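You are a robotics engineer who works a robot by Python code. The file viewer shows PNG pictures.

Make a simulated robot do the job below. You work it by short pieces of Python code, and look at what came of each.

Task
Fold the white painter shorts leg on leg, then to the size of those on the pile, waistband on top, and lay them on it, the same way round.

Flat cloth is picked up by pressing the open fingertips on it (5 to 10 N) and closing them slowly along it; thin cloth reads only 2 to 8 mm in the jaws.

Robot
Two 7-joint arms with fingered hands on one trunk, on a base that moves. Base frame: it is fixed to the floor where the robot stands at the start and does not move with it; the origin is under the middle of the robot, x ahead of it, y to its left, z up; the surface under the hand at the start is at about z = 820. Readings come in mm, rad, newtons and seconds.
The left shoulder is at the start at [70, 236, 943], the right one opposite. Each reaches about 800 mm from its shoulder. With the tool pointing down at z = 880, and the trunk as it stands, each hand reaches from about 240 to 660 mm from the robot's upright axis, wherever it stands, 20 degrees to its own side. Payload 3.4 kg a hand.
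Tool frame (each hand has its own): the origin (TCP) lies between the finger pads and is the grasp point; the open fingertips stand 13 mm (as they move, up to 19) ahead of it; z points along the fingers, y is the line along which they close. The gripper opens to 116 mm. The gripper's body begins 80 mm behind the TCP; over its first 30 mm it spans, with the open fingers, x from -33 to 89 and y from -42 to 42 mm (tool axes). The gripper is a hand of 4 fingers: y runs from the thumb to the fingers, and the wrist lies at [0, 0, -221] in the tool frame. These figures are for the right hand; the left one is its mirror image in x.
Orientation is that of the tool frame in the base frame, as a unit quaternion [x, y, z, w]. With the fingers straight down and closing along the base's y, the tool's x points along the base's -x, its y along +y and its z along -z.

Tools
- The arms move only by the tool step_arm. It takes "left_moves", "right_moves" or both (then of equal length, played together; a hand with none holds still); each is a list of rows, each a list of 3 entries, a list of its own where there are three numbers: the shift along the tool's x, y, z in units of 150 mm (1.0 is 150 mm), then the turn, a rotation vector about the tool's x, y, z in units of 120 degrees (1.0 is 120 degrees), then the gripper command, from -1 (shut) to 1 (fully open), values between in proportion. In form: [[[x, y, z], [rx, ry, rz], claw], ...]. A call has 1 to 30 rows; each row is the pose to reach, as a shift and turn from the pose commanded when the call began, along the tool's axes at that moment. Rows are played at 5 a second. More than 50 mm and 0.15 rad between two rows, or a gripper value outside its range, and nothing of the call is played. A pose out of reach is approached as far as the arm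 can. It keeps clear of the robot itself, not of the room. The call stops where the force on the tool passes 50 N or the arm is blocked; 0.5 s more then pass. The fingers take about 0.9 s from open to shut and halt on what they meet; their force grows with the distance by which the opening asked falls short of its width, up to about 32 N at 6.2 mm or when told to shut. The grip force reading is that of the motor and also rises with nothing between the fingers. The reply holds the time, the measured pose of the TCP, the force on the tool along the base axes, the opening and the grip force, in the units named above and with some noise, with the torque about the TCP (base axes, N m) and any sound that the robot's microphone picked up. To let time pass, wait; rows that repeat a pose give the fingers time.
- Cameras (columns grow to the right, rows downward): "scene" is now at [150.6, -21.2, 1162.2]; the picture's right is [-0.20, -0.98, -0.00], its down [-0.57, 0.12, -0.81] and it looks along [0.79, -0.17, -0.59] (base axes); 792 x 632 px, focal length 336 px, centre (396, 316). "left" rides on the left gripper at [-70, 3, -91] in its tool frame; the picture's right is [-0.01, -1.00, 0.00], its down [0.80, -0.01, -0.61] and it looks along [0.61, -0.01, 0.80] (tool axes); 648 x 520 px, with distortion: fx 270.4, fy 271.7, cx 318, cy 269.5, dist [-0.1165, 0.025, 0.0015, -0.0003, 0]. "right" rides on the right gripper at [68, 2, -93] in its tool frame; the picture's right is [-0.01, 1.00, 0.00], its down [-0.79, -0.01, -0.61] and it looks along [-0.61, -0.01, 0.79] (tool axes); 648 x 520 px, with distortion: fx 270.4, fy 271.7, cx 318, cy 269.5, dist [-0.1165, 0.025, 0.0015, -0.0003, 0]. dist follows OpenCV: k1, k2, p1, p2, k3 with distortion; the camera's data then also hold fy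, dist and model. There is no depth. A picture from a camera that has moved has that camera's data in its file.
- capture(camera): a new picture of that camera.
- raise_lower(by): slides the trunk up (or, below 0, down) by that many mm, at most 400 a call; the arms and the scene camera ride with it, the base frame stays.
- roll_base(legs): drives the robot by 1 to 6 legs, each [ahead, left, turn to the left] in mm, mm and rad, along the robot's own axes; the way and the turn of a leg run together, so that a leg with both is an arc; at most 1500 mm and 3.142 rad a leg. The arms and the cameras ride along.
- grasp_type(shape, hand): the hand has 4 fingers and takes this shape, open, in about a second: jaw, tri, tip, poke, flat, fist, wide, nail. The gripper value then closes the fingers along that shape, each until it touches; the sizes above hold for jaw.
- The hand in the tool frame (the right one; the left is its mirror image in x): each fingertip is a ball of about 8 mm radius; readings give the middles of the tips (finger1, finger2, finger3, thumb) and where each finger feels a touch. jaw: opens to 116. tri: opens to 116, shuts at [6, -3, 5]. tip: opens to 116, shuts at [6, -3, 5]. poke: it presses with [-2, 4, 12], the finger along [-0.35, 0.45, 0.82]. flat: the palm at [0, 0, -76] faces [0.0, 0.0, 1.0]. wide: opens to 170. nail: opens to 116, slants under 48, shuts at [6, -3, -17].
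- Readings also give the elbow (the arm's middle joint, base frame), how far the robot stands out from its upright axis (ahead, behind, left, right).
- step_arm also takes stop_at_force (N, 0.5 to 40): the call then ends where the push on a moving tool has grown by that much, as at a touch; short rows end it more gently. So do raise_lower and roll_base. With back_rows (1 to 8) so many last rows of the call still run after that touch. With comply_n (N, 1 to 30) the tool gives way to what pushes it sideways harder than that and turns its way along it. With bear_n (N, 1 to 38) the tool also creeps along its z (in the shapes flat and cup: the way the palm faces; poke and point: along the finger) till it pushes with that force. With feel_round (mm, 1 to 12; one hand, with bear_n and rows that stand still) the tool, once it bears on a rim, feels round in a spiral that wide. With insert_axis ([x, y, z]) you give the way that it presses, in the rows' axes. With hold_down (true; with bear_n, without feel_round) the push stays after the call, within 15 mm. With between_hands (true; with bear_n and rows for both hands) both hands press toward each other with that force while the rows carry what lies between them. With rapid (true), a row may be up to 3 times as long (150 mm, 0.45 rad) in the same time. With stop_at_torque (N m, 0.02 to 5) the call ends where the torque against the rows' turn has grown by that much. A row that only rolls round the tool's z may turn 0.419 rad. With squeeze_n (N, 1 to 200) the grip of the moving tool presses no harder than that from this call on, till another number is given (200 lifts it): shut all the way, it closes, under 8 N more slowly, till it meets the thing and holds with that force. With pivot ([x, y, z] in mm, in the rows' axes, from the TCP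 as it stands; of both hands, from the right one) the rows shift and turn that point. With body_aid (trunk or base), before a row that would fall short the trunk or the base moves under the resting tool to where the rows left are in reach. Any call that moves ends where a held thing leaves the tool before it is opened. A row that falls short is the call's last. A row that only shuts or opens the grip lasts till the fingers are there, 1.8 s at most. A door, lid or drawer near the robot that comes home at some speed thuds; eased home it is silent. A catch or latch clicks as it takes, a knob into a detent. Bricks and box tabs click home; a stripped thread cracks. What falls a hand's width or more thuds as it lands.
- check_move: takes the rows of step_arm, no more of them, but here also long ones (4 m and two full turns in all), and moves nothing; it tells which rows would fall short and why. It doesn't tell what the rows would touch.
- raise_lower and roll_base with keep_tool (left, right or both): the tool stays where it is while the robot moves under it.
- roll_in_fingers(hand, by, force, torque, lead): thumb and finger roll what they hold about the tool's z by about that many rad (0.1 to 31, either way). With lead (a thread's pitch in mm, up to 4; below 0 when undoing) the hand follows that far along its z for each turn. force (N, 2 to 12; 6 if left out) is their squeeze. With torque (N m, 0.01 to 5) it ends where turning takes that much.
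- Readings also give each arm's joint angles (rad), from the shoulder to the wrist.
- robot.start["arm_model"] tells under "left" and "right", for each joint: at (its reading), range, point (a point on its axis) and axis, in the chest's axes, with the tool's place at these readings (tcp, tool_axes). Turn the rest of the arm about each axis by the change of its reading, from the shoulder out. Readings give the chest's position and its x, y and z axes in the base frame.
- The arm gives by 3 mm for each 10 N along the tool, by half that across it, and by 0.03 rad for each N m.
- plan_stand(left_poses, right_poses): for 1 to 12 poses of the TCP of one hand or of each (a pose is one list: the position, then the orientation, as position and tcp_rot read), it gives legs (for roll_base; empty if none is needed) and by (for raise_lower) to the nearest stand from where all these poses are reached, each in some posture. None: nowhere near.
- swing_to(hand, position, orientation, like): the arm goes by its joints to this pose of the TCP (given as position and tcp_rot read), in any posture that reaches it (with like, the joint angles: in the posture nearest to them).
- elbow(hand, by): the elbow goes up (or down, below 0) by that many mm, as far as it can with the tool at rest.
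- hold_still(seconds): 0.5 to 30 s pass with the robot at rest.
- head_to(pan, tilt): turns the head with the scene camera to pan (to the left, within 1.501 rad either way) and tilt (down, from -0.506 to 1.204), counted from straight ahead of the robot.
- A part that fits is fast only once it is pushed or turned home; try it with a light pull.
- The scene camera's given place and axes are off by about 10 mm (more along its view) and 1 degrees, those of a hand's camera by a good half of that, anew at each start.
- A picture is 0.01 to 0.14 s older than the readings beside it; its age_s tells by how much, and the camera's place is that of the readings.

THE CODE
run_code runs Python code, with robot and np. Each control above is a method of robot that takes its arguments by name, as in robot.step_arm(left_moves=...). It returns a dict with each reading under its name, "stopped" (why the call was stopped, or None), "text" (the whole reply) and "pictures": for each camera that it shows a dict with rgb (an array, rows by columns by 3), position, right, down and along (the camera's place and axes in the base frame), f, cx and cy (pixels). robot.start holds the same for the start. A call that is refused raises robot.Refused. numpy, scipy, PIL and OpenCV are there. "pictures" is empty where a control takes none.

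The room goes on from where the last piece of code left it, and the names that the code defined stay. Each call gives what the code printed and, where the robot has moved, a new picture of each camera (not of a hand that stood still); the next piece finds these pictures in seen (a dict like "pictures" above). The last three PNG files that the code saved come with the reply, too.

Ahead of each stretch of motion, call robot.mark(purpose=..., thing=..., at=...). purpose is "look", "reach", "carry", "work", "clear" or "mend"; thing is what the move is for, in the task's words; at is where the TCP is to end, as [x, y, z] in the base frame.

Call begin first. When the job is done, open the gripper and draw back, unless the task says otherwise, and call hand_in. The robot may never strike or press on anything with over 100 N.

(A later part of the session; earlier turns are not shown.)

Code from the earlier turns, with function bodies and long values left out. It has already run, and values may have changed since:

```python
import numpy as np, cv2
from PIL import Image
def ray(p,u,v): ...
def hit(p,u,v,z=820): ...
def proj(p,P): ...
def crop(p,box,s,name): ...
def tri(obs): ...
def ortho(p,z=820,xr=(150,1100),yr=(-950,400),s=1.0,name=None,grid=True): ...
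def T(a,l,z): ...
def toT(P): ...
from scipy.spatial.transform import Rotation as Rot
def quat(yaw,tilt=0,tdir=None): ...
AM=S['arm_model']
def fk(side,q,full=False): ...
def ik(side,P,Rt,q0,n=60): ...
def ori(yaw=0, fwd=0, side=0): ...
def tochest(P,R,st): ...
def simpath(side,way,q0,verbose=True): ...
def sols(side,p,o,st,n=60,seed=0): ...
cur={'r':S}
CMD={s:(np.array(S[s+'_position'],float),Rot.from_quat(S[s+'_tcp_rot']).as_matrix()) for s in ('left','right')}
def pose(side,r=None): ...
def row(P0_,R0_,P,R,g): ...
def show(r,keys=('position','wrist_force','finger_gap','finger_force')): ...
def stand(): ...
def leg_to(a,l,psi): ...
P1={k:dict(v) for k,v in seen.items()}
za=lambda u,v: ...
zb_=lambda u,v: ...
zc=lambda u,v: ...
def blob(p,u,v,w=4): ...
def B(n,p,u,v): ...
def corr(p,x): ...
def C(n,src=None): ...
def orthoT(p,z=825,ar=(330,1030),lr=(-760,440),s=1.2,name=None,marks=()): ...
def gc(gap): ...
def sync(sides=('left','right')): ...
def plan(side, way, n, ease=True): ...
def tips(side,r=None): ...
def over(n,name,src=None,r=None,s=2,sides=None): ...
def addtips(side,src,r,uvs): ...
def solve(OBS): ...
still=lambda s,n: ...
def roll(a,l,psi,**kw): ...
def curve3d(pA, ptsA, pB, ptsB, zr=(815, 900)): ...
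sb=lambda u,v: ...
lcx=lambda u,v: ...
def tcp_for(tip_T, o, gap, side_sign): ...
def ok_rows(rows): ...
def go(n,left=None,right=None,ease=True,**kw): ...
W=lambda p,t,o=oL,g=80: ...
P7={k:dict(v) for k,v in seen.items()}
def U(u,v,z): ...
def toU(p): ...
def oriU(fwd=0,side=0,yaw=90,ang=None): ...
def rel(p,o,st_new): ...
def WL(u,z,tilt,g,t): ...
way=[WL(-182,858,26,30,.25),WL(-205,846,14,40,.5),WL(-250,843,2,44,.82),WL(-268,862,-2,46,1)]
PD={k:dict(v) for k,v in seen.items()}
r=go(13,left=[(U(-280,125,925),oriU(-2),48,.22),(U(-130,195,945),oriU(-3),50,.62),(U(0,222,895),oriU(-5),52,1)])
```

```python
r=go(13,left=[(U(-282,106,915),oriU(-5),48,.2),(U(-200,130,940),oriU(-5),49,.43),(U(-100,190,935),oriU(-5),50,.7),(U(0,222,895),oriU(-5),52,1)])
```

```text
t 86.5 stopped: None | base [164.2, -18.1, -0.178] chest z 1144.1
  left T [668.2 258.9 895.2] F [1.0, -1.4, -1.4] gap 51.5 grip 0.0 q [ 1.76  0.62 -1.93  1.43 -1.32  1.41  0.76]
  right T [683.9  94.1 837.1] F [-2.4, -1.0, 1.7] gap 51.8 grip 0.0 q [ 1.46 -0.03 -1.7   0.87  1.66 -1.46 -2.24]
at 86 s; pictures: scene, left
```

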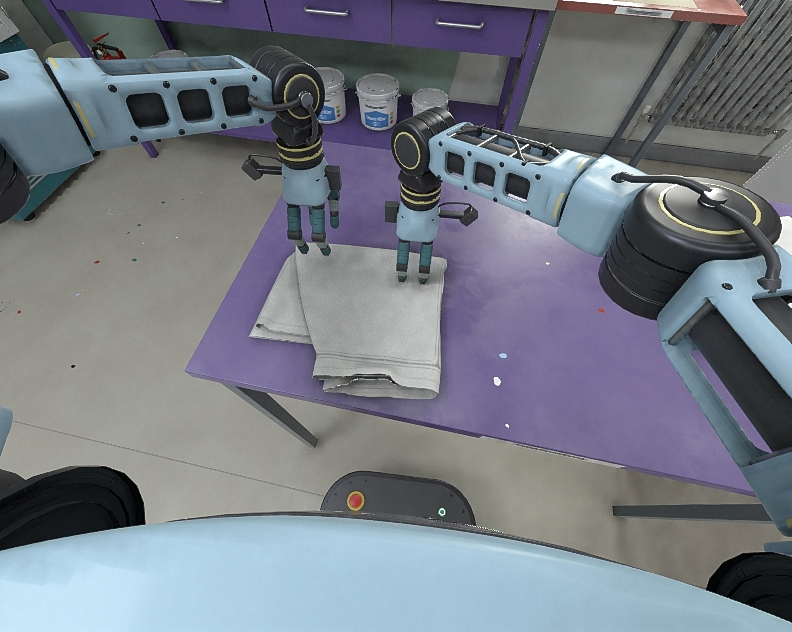

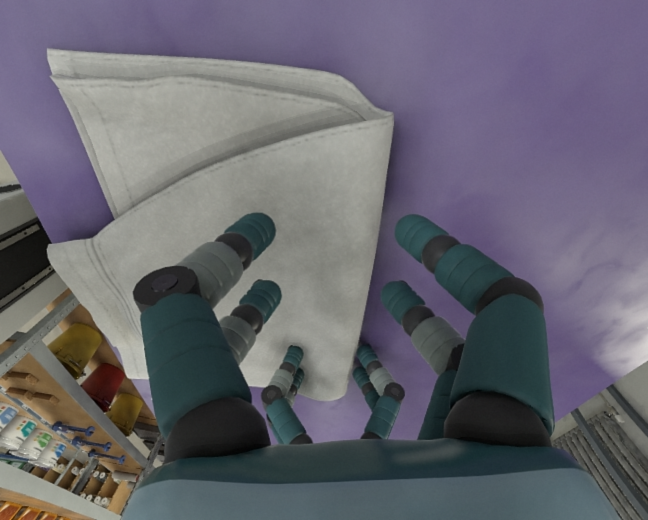

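```python
PE={k:dict(v) for k,v in seen.items()}
orthoT(C('scene'),830,ar=(380,800),lr=(-40,420),s=2.5,name='a.png')
crop(seen['scene'],(240,230,460,410),6,'b.png')
for uv in [(394,114),(385,190),(373,270)]:print(toU(toT(hit(C('left'),*uv,833))))
print('band outer top',toU(toT(tri([(C('scene'),312,376),(C('left'),47,246),(C('left',PD),501,59)])[0])))
print('band outer low',toU(toT(tri([(C('scene'),322,391),(C('left',PD),445,100)])[0])))
print('band inner',toU(toT(tri([(C('scene'),437,397),(C('left',PD),407,362)])[0])))
print('cabinet',toT(tri([(C('scene',P1),694,133),(C('scene',P7),597,84)])[0]))
pa=np.radians(-82.8);PO=np.array([677.,-656.])
def V(u,v,z): return np.array([PO[0]+u*np.cos(pa)-v*np.sin(pa),PO[1]+u*np.sin(pa)+v*np.cos(pa),z])
def toV(p): d=np.array(p[:2])-PO;return np.array([d[0]*np.cos(pa)+d[1]*np.sin(pa),-d[0]*np.sin(pa)+d[1]*np.cos(pa),p[2]]).round(1)
oriV=lambda fwd=0,side=0:oriU(fwd,side,90,pa)
def simM(side,way,q0):
    q=np.array(q0);P,R=fk(side,q);rg=np.array(AM[side]['range'])
    for (p,Rm,st) in way:
        P1,R1=tochest(T(*p),Rm,st);rv=Rot.from_matrix(R1@R.T).as_rotvec()
        for s in np.linspace(0,1,12)[1:]: q,e,er,pts=ik(side,P+(P1-P)*s,Rot.from_rotvec(rv*s).as_matrix()@R,q)
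        P,R=P1,R1
        print(side,'chest',P1.round(),'err',round(e,1),round(er,2),'q',q.round(2),'elbow',pts[3].round(),'wrist',pts[5].round(),'d',round(np.linalg.norm(pts[5]-pts[1])))
s3=(360,-325,-35,1143);s0=stand()
for side,v in (('right',57),('left',222)):
    simM(side,[(U(-25,v,845),oriU(-6),s0),(U(-130,v,1020),oriU(-15),s0),(V(-300,v,1115),oriV(-28),s3),(V(-170,v,990),oriV(-20),s3),(V(-40,v,868),oriV(-5),s3)],cur['r'][side+'_joint angles'])
```

```text
[ 25.7 282.4 833. ]
[ 26.9 240.6 833. ]
[ 27.5 180.6 833. ]
band outer top [-236.   191.1  840.1]
band outer low [-251.3  174.9  826.7]
band inner [-241.1    3.5  842.4]
cabinet [1318.7 -781.3  907.2]
right chest [ 499.   23. -299.] err 0.0 0.0 q [ 1.48  0.04 -1.71  1.05  1.65 -1.46 -2.14] elbow [ 341. -217.  -28.] wrist [522.  23. -79.] d 528
right chest [ 394.   23. -124.] err 0.0 0.0 q [ 1.72  0.18 -1.48  1.45  1.97 -1.77 -1.82] elbow [ 338. -257.   46.] wrist [451.  23.  90.] d 471
right chest [290. 171. -28.] err 0.0 0.0 q [ 1.88 -0.03 -1.36  1.44  2.2  -1.44 -0.75] elbow [ 325. -199.   91.] wrist [360.  94. 167.] d 471
right chest [ 378.   75. -153.] err 0.0 0.0 q [ 1.72  0.24 -1.57  1.59  2.   -1.4  -0.97] elbow [ 337. -272.   41.] wrist [428.  19.  55.] d 445
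right chest [ 465.  -21. -275.] err 0.0 0.0 q [ 1.62  0.33 -1.8   1.51  1.72 -1.32 -1.16] elbow [ 335. -298.    8.] wrist [478. -36. -54.] d 459
left chest [ 499.  188. -299.] err 0.0 0.0 q [ 1.68  0.64 -1.97  1.49 -1.37  1.32  0.79] elbow [303. 378.  15.] wrist [522. 188. -79.] d 464
left chest [ 394.  188. -124.] err 0.0 0.0 q [ 2.01  0.84 -1.83  1.84 -1.05  1.72  0.98] elbow [255. 421.  81.] wrist [451. 188.  90.] d 397
left chest [412. 282. -28.] err 0.0 0.0 q [ 2.47  0.6  -2.31  1.58 -0.95  1.97 -0.19] elbow [229. 375. 175.] wrist [482. 205. 168.] d 448
left chest [ 500.  186. -153.] err 0.0 0.0 q [ 2.1   0.32 -2.26  1.28 -0.97  1.64 -0.14] elbow [307. 301. 120.] wrist [551. 130.  55.] d 498
left chest [ 587.   89. -275.] err 0.0 0.0 q [ 1.71  0.02 -2.21  0.74 -1.    1.35 -0.24] elbow [341. 218.  21.] wrist [600.  75. -54.] d 559
at 86 s; pictures: a.png, b.png
```

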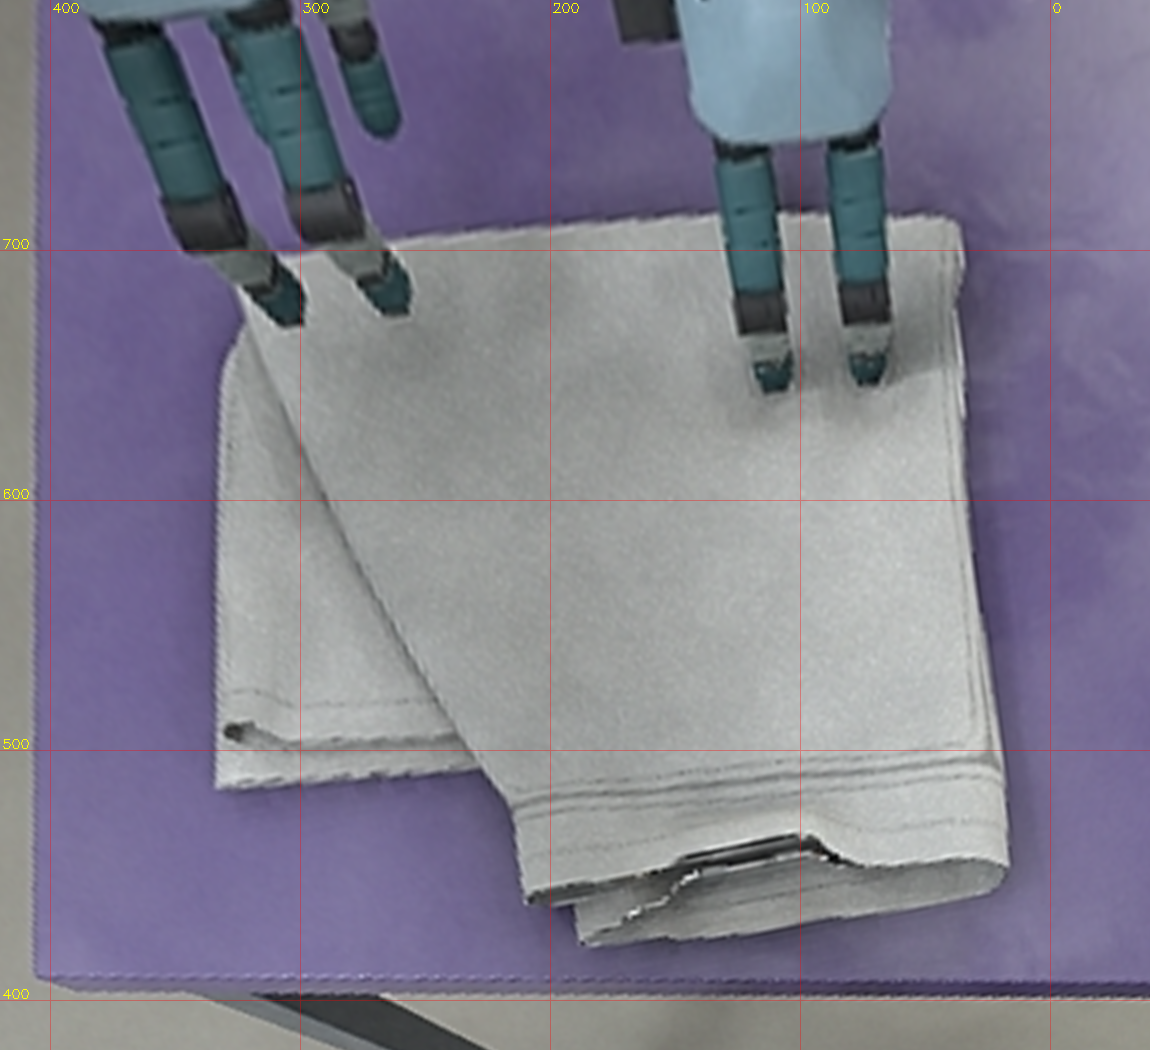

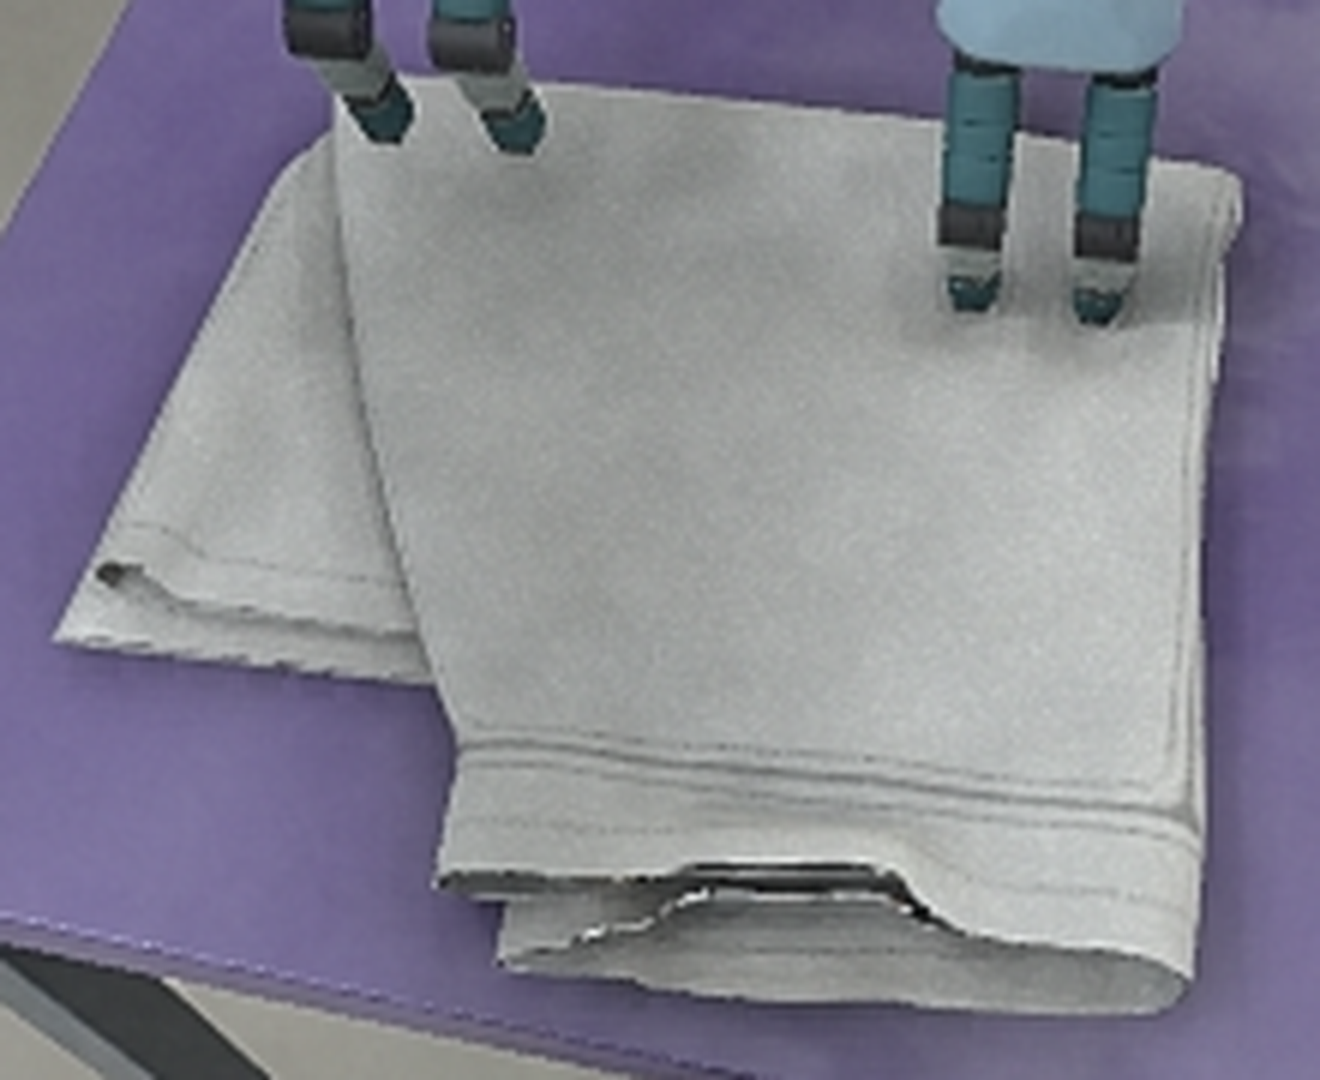

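```python
r=go(5,left=[(U(3,222,843),oriU(-6),52)])
r=show(robot.step_arm(left_moves=still('left',5),bear_n=5));sync()
print([toU(t) for t in tips('left')],r.get('left_touch'))
pc=robot.capture(camera='left')['pictures']['left'];Image.fromarray(pc['rgb']).save('a.png')
```

```text
t 88.1 stopped: None | base [164.2, -18.1, -0.178] chest z 1144.1
  left T [671.5 258.9 843.4] F [0.6, -1.5, -1.3] gap 51.5 grip 0.1 q [ 1.65  0.57 -1.95  1.36 -1.36  1.34  0.73]
  right T [683.9  94.1 837.2] F [-2.7, -0.3, 1.1] gap 51.7 grip 0.1 q [ 1.46 -0.03 -1.71  0.87  1.65 -1.46 -2.24]
t 89.3 stopped: None | base [164.2, -18.1, -0.178] chest z 1144.2
  left T [671.3 258.5 837.6] F [1.8, -1.6, 3.9] gap 51.5 grip 0.1 q [ 1.64  0.57 -1.95  1.35 -1.36  1.33  0.72]
  right T [683.5  94.1 837.3] F [-2.8, -0.4, 2.3] gap 51.4 grip 0.1 q [ 1.46 -0.04 -1.71  0.87  1.65 -1.47 -2.24]
[array([-31.7, 240.8, 835.7]), array([-30.3, 202.6, 837.3]), array([ 35.1, 203.4, 830.5]), array([ 36.8, 241.4, 829. ])] None
at 89 s; pictures: scene, left, a.png
```

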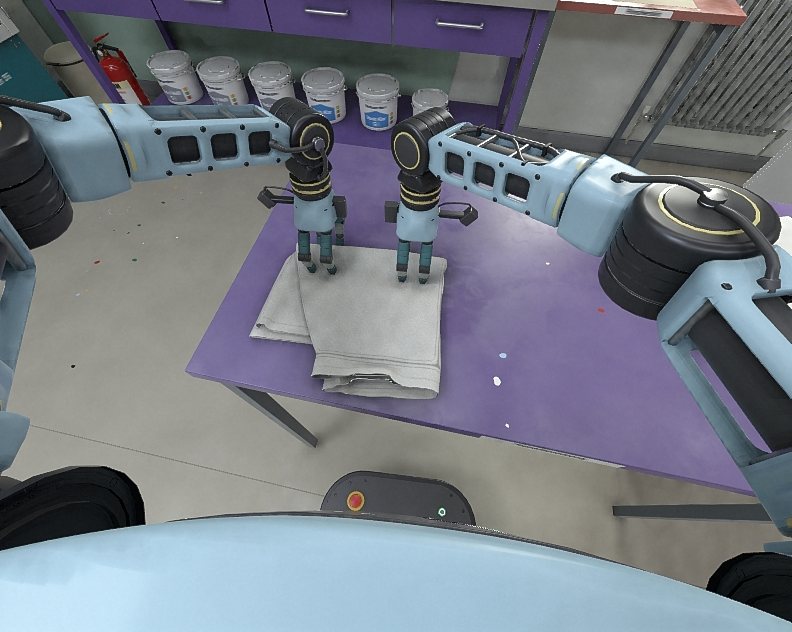

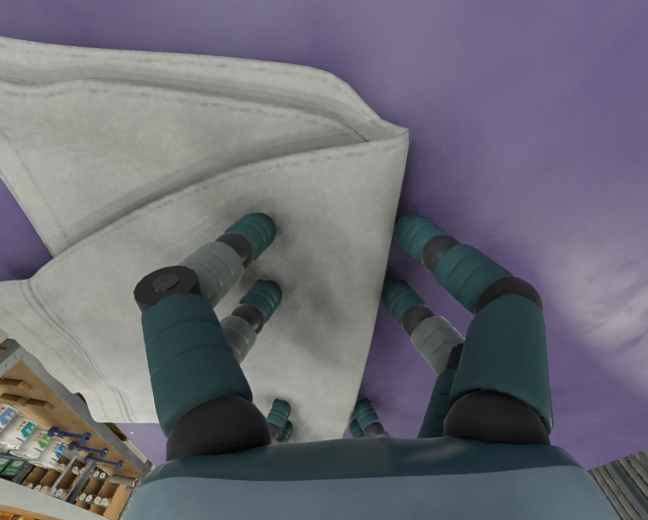

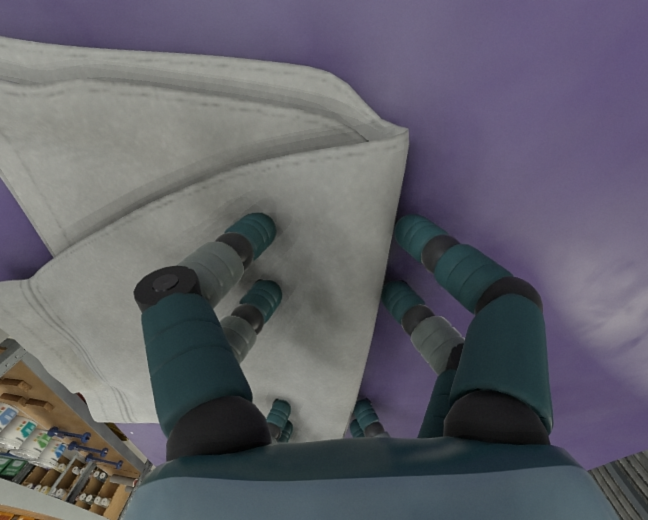

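```python
pl,pr=toU(toT(CMD['left'][0])),toU(toT(CMD['right'][0]))
r=go(12,left=[(U(pl[0]-0.1,pl[1],pl[2]-.5),CMD['left'][1],52,.16),(U(pl[0]-27,pl[1],pl[2]-.5),CMD['left'][1],0,1)],
 right=[(U(pr[0]-0.1,pr[1],pr[2]),CMD['right'][1],52,.16),(U(pr[0]-26,pr[1],pr[2]),CMD['right'][1],0,1)],hold=2,ease=False,bear_n=5.5,squeeze_n=20)
print([toU(t) for t in tips('left')],[toU(t) for t in tips('right')])
```

```text
t 93.4 stopped: None | base [164.2, -18.1, -0.178] chest z 1144.1
  left T [645.5 255.3 842.7] F [2.6, -3.4, 5.9] gap 19.5 grip 19.4 q [ 1.67  0.65 -1.96  1.51 -1.39  1.31  0.81]
  right T [657.8  92.7 836.7] F [0.1, 0.5, 5.2] gap 22.9 grip 19.5 q [ 1.46  0.05 -1.7   1.08  1.63 -1.45 -2.12]
[array([-31.6, 239.9, 842.2]), array([-33.9, 202.2, 842.6]), array([-14. , 202.5, 840.5]), array([-11.9, 240.6, 840.7])] [array([-35.1,  39.2, 836.2]), array([-38. ,  77.2, 837. ]), array([-11.8,  77. , 833.7]), array([-10.3,  39.7, 832.9])]
at 93 s; pictures: scene, right, left
```

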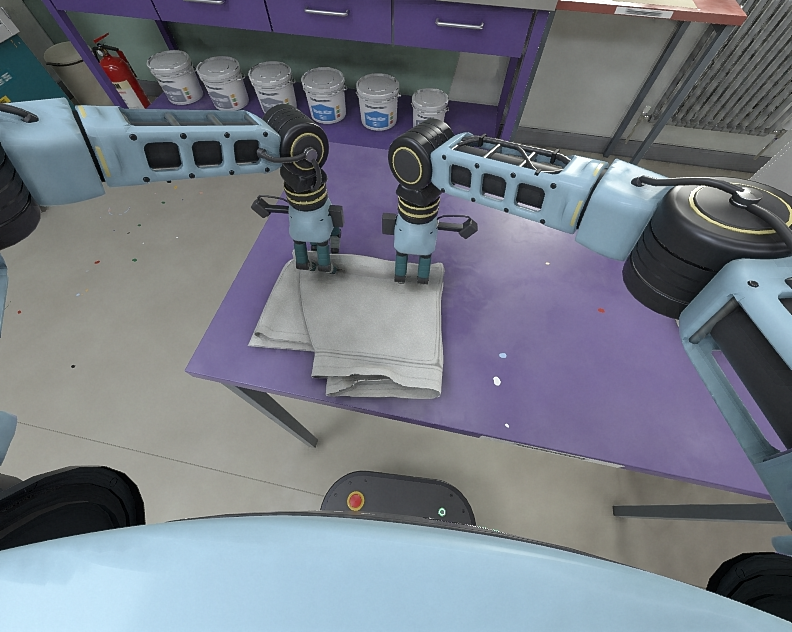

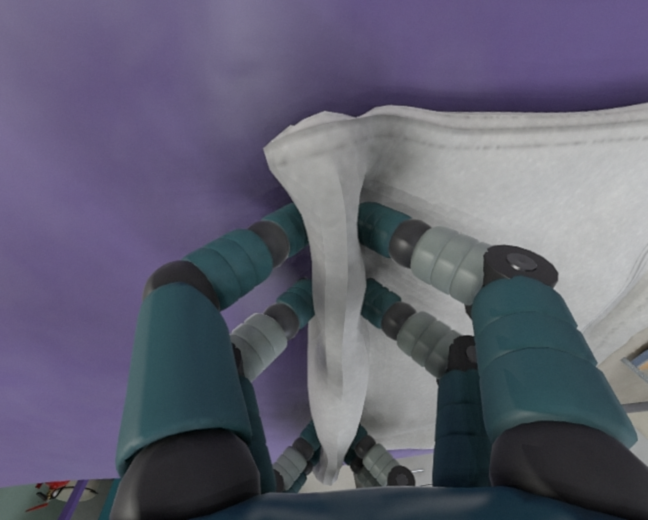

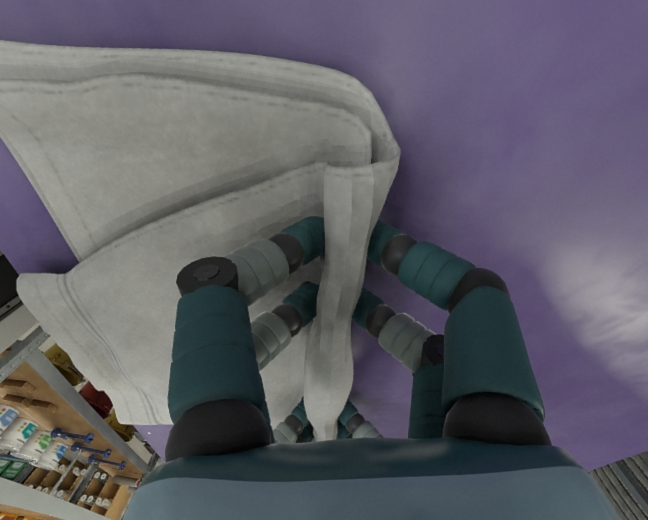

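```python
PF={k:dict(v) for k,v in seen.items()}
crop(seen['left'],(220,50,460,350),4,'a.png')
crop(seen['right'],(230,80,450,500),3,'b.png')
orthoT(C('scene'),830,ar=(380,800),lr=(-40,420),s=2.5,name='c.png')
print(r['left_fingertips'],r['right_fingertips'])
```

```text
[[-18.7, 8.2, 1.2], [18.9, 10.5, 1.2], [18.6, -9.5, 1.4], [-19.4, -11.6, 0.8]] [[18.9, 9.8, 1.5], [-19.1, 12.7, 1.1], [-18.9, -13.7, 1.6], [18.4, -15.3, 2.2]]
at 93 s; pictures: a.png, b.png, c.png
```

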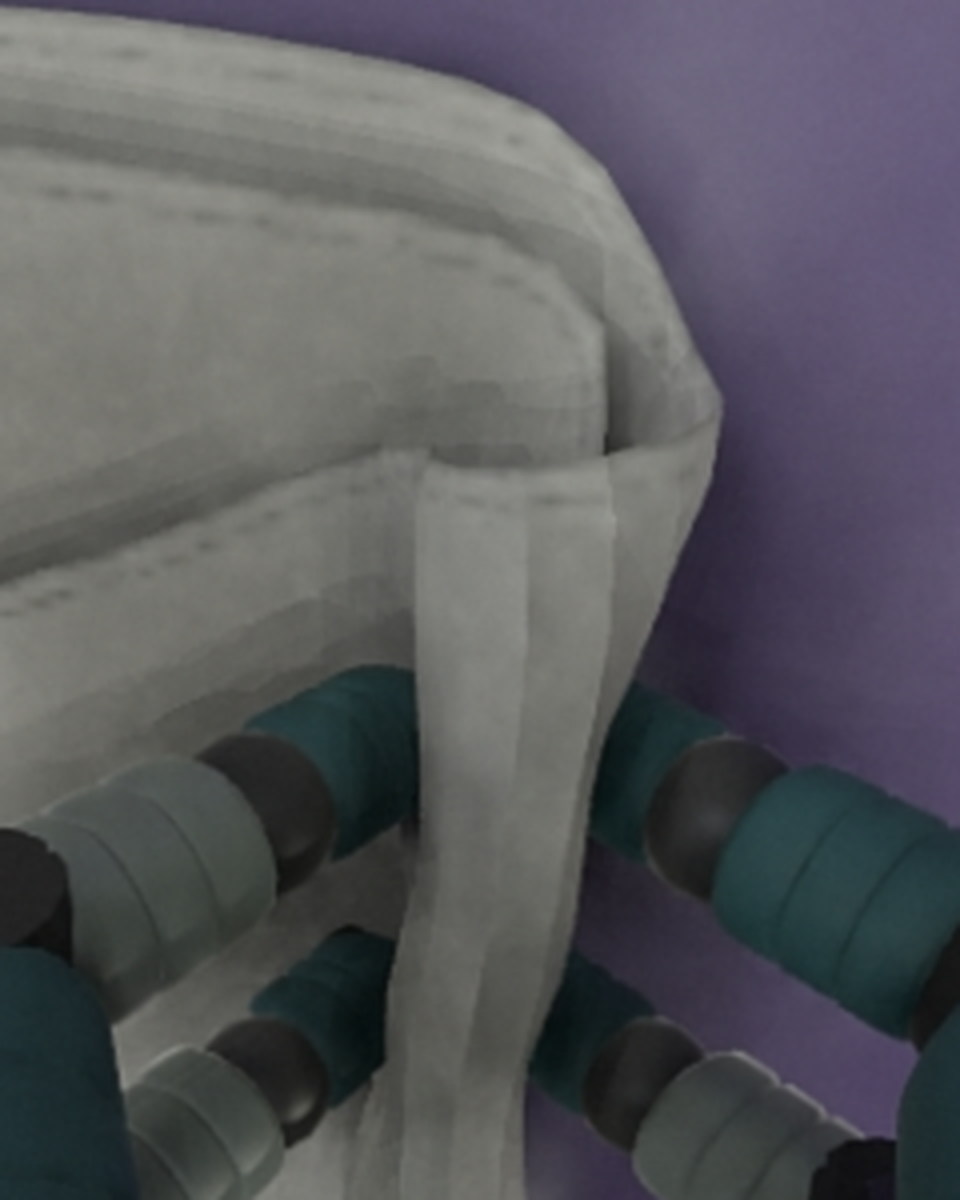

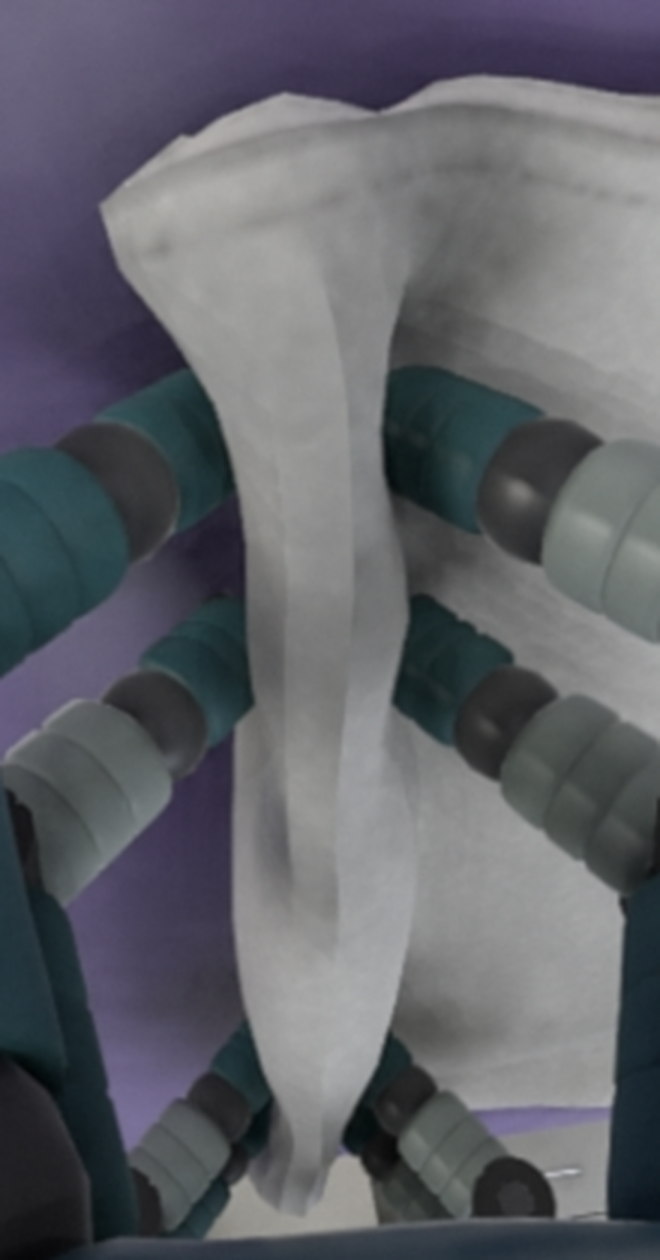

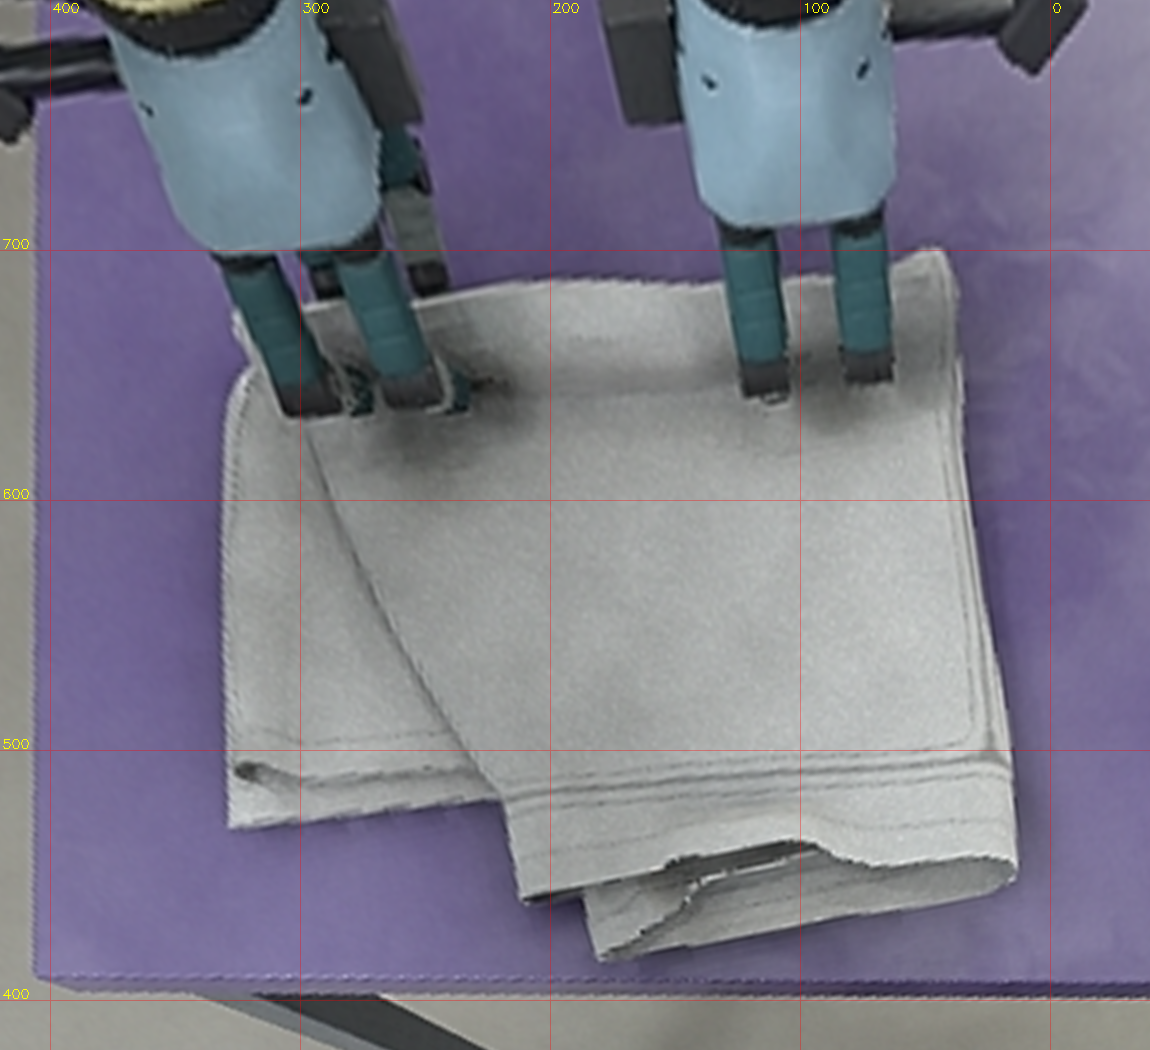

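```python
robot.mark(purpose='carry',thing='folded white painter shorts',at=list(T(*V(-35,140,868))))
r=go(7,left=[(U(-30,221,880),oriU(-7),0),(U(-48,221,932),oriU(-9),0)],right=[(U(-31,58,876),oriU(-7),0),(U(-49,58,927),oriU(-9),0)])
```

```text
t 95.5 stopped: None | base [164.2, -18.1, -0.178] chest z 1144.0
  left T [620.7 253.8 929.2] F [0.1, -4.0, -1.5] gap 16.6 grip 19.7 q [ 1.82  0.71 -1.88  1.62 -1.27  1.52  0.85]
  right T [633.8  89.8 922.7] F [-2.4, 1.8, -6.4] gap 21.1 grip 20.1 q [ 1.58  0.11 -1.58  1.23  1.72 -1.63 -2.02]
at 95 s; pictures: scene, right, left
```

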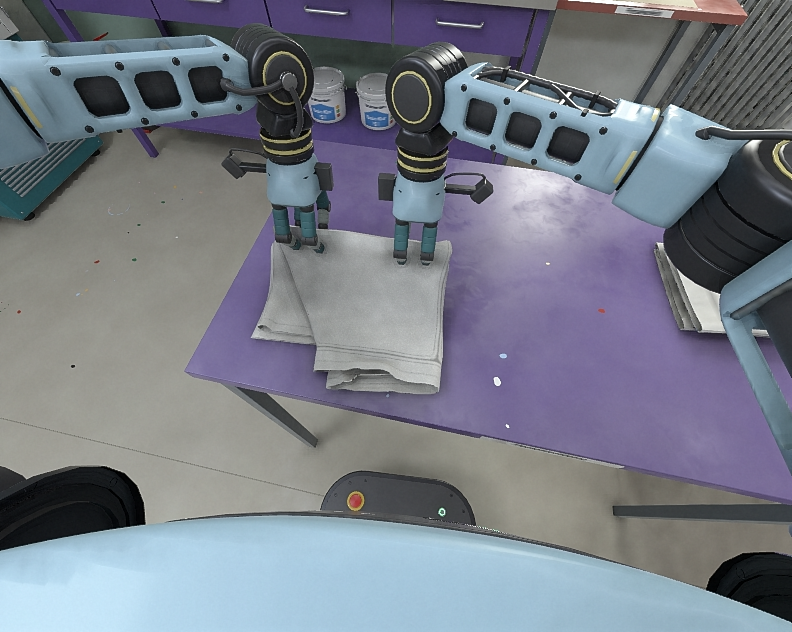

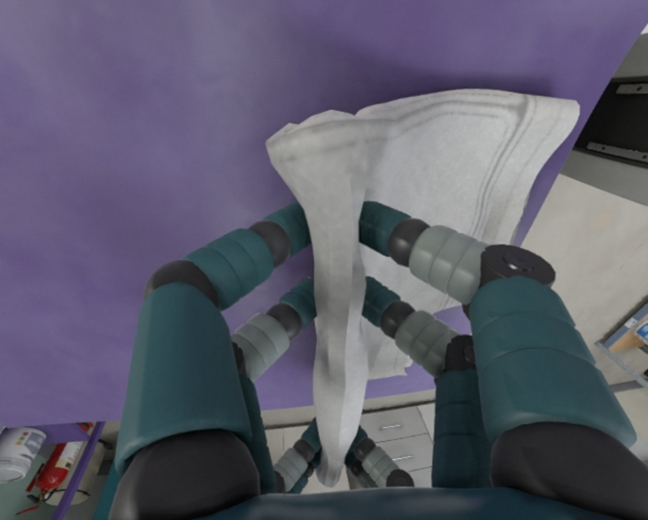

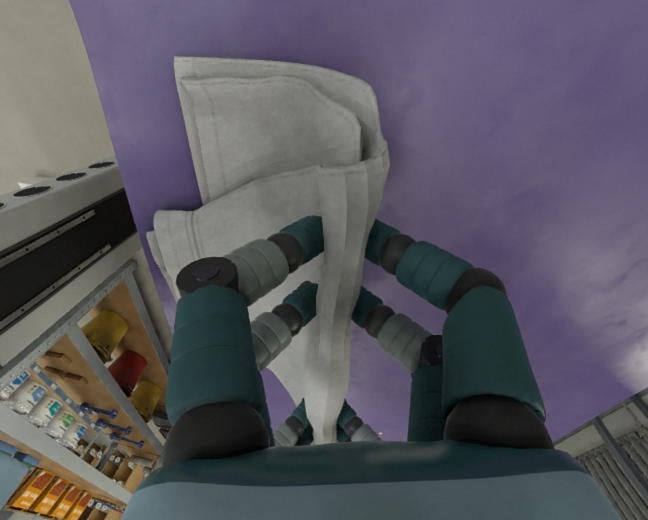

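```python
PG={k:dict(v) for k,v in seen.items()}
crop(seen['scene'],(240,205,360,355),8,'a.png')
crop(seen['left'],(150,40,420,300),4,'b.png')
print([toU(t) for t in tips('left')])
```

```text
[array([-58.4, 241.2, 929.1]), array([-58.7, 203. , 927.7]), array([-38.9, 203.3, 924.7]), array([-37.7, 240.9, 925.4])]
at 95 s; pictures: a.png, b.png
```

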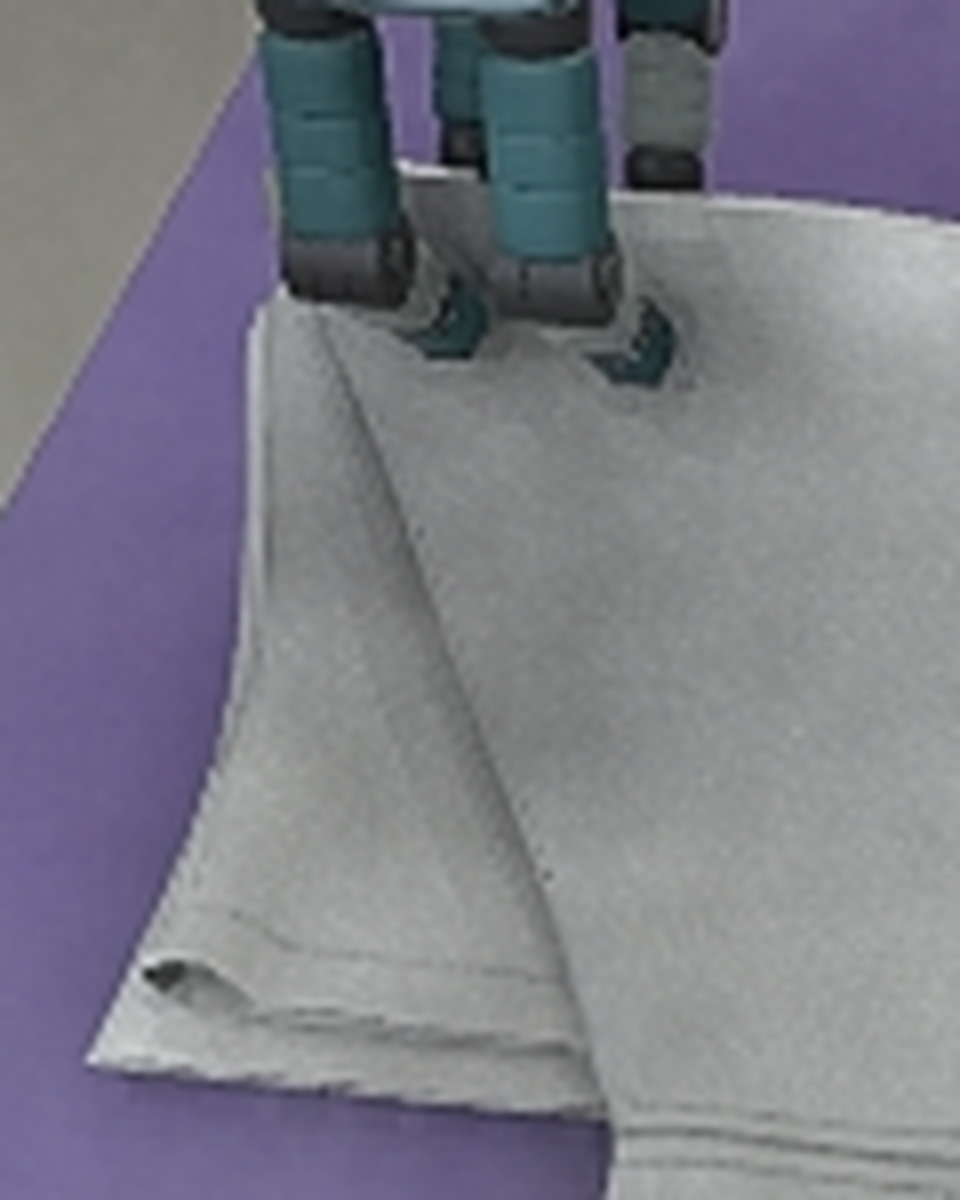

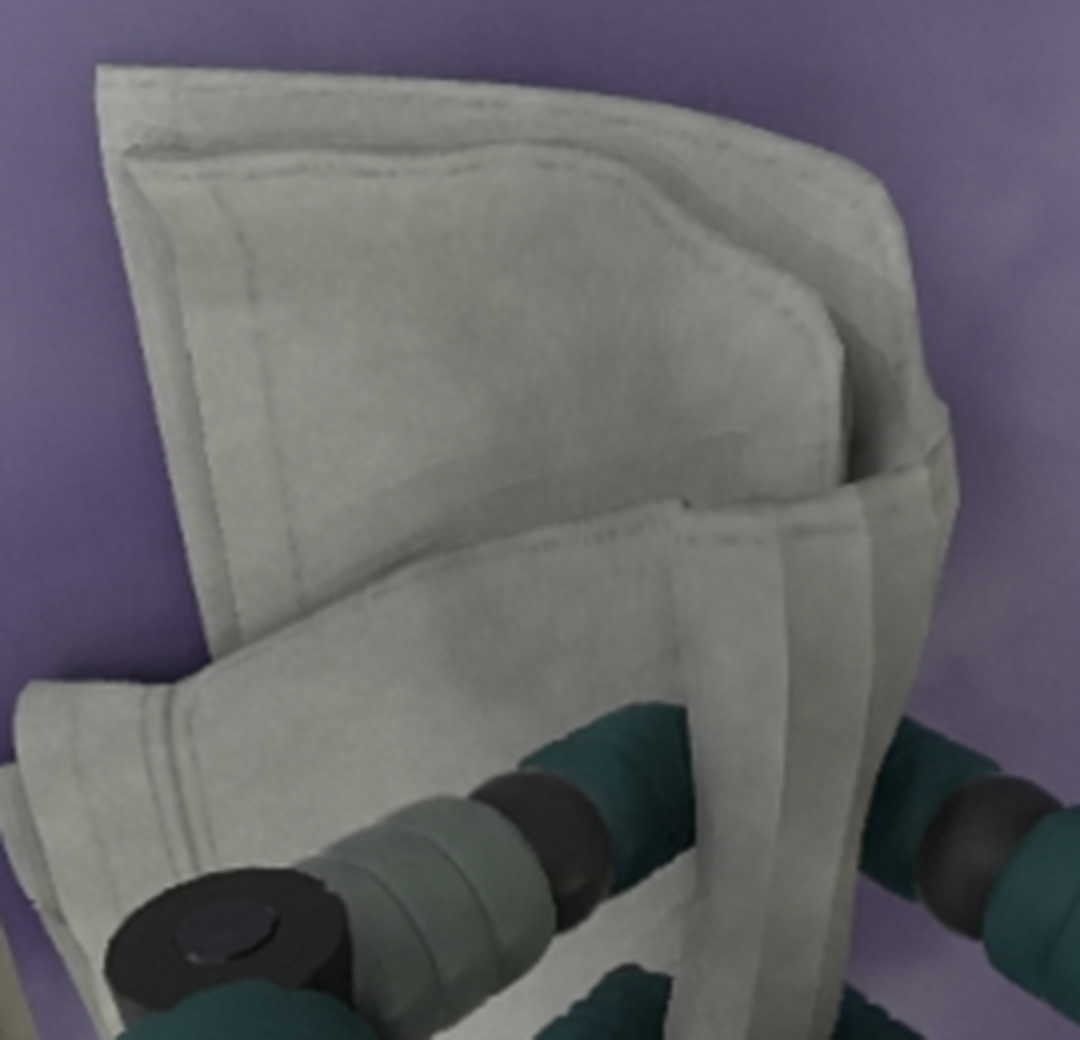

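```python
print(toU(toT(tri([(C('scene'),276,242),(C('left'),358,122)])[0])))
robot.mark(purpose='mend',thing='left grip on the folded white painter shorts',at=list(T(*U(-50,219,898))))
r=go(5,left=[(U(-48,220,926),oriU(-9),36,.4),(U(-51,219,898),oriU(-9),44,1)],ease=False)
```

```text
[-43.5 281.9 911.9]
t 97.1 stopped: None | base [164.2, -18.1, -0.178] chest z 1144.0
  left T [617.2 251.9 895.6] F [0.3, -1.0, -1.0] gap 41.8 grip 0.1 q [ 1.76  0.71 -1.91  1.63 -1.32  1.46  0.86]
  right T [634.   89.7 922.2] F [-2.9, -0.2, -7.1] gap 21.1 grip 19.9 q [ 1.58  0.11 -1.59  1.23  1.71 -1.63 -2.02]
at 97 s; pictures: scene, left
```

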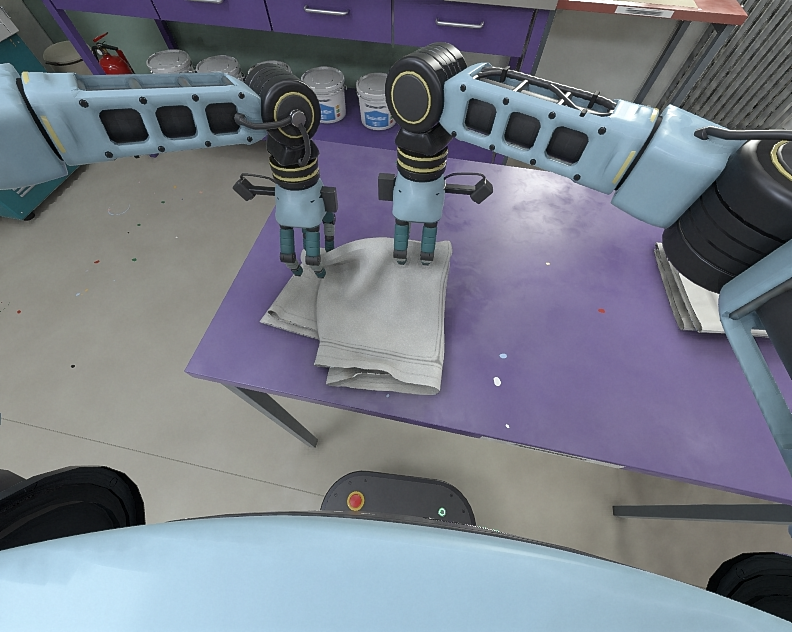

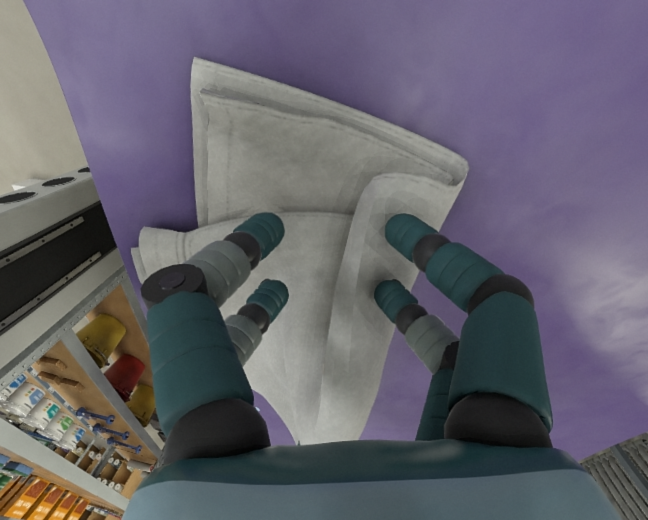

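```python
PH={k:dict(v) for k,v in seen.items()}
pcR=robot.capture(camera='right')['pictures'];PH['right']=pcR['right']
crop(seen['scene'],(245,215,465,405),6,'a.png')
crop(seen['left'],(120,40,500,450),3,'b.png')
crop(PH['right'],(200,200,520,520),4,'c.png')
print(toU(toT(hit(C('left'),467,165,830))),toU(toT(hit(C('left'),193,57,823))),toU(toT(hit(C('scene'),260,322,823))))
```

```text
[ 14.8 257.3 830. ] [-143.9  307.4  823. ] [-144.8  306.2  823. ]
at 97 s; pictures: a.png, b.png, c.png
```

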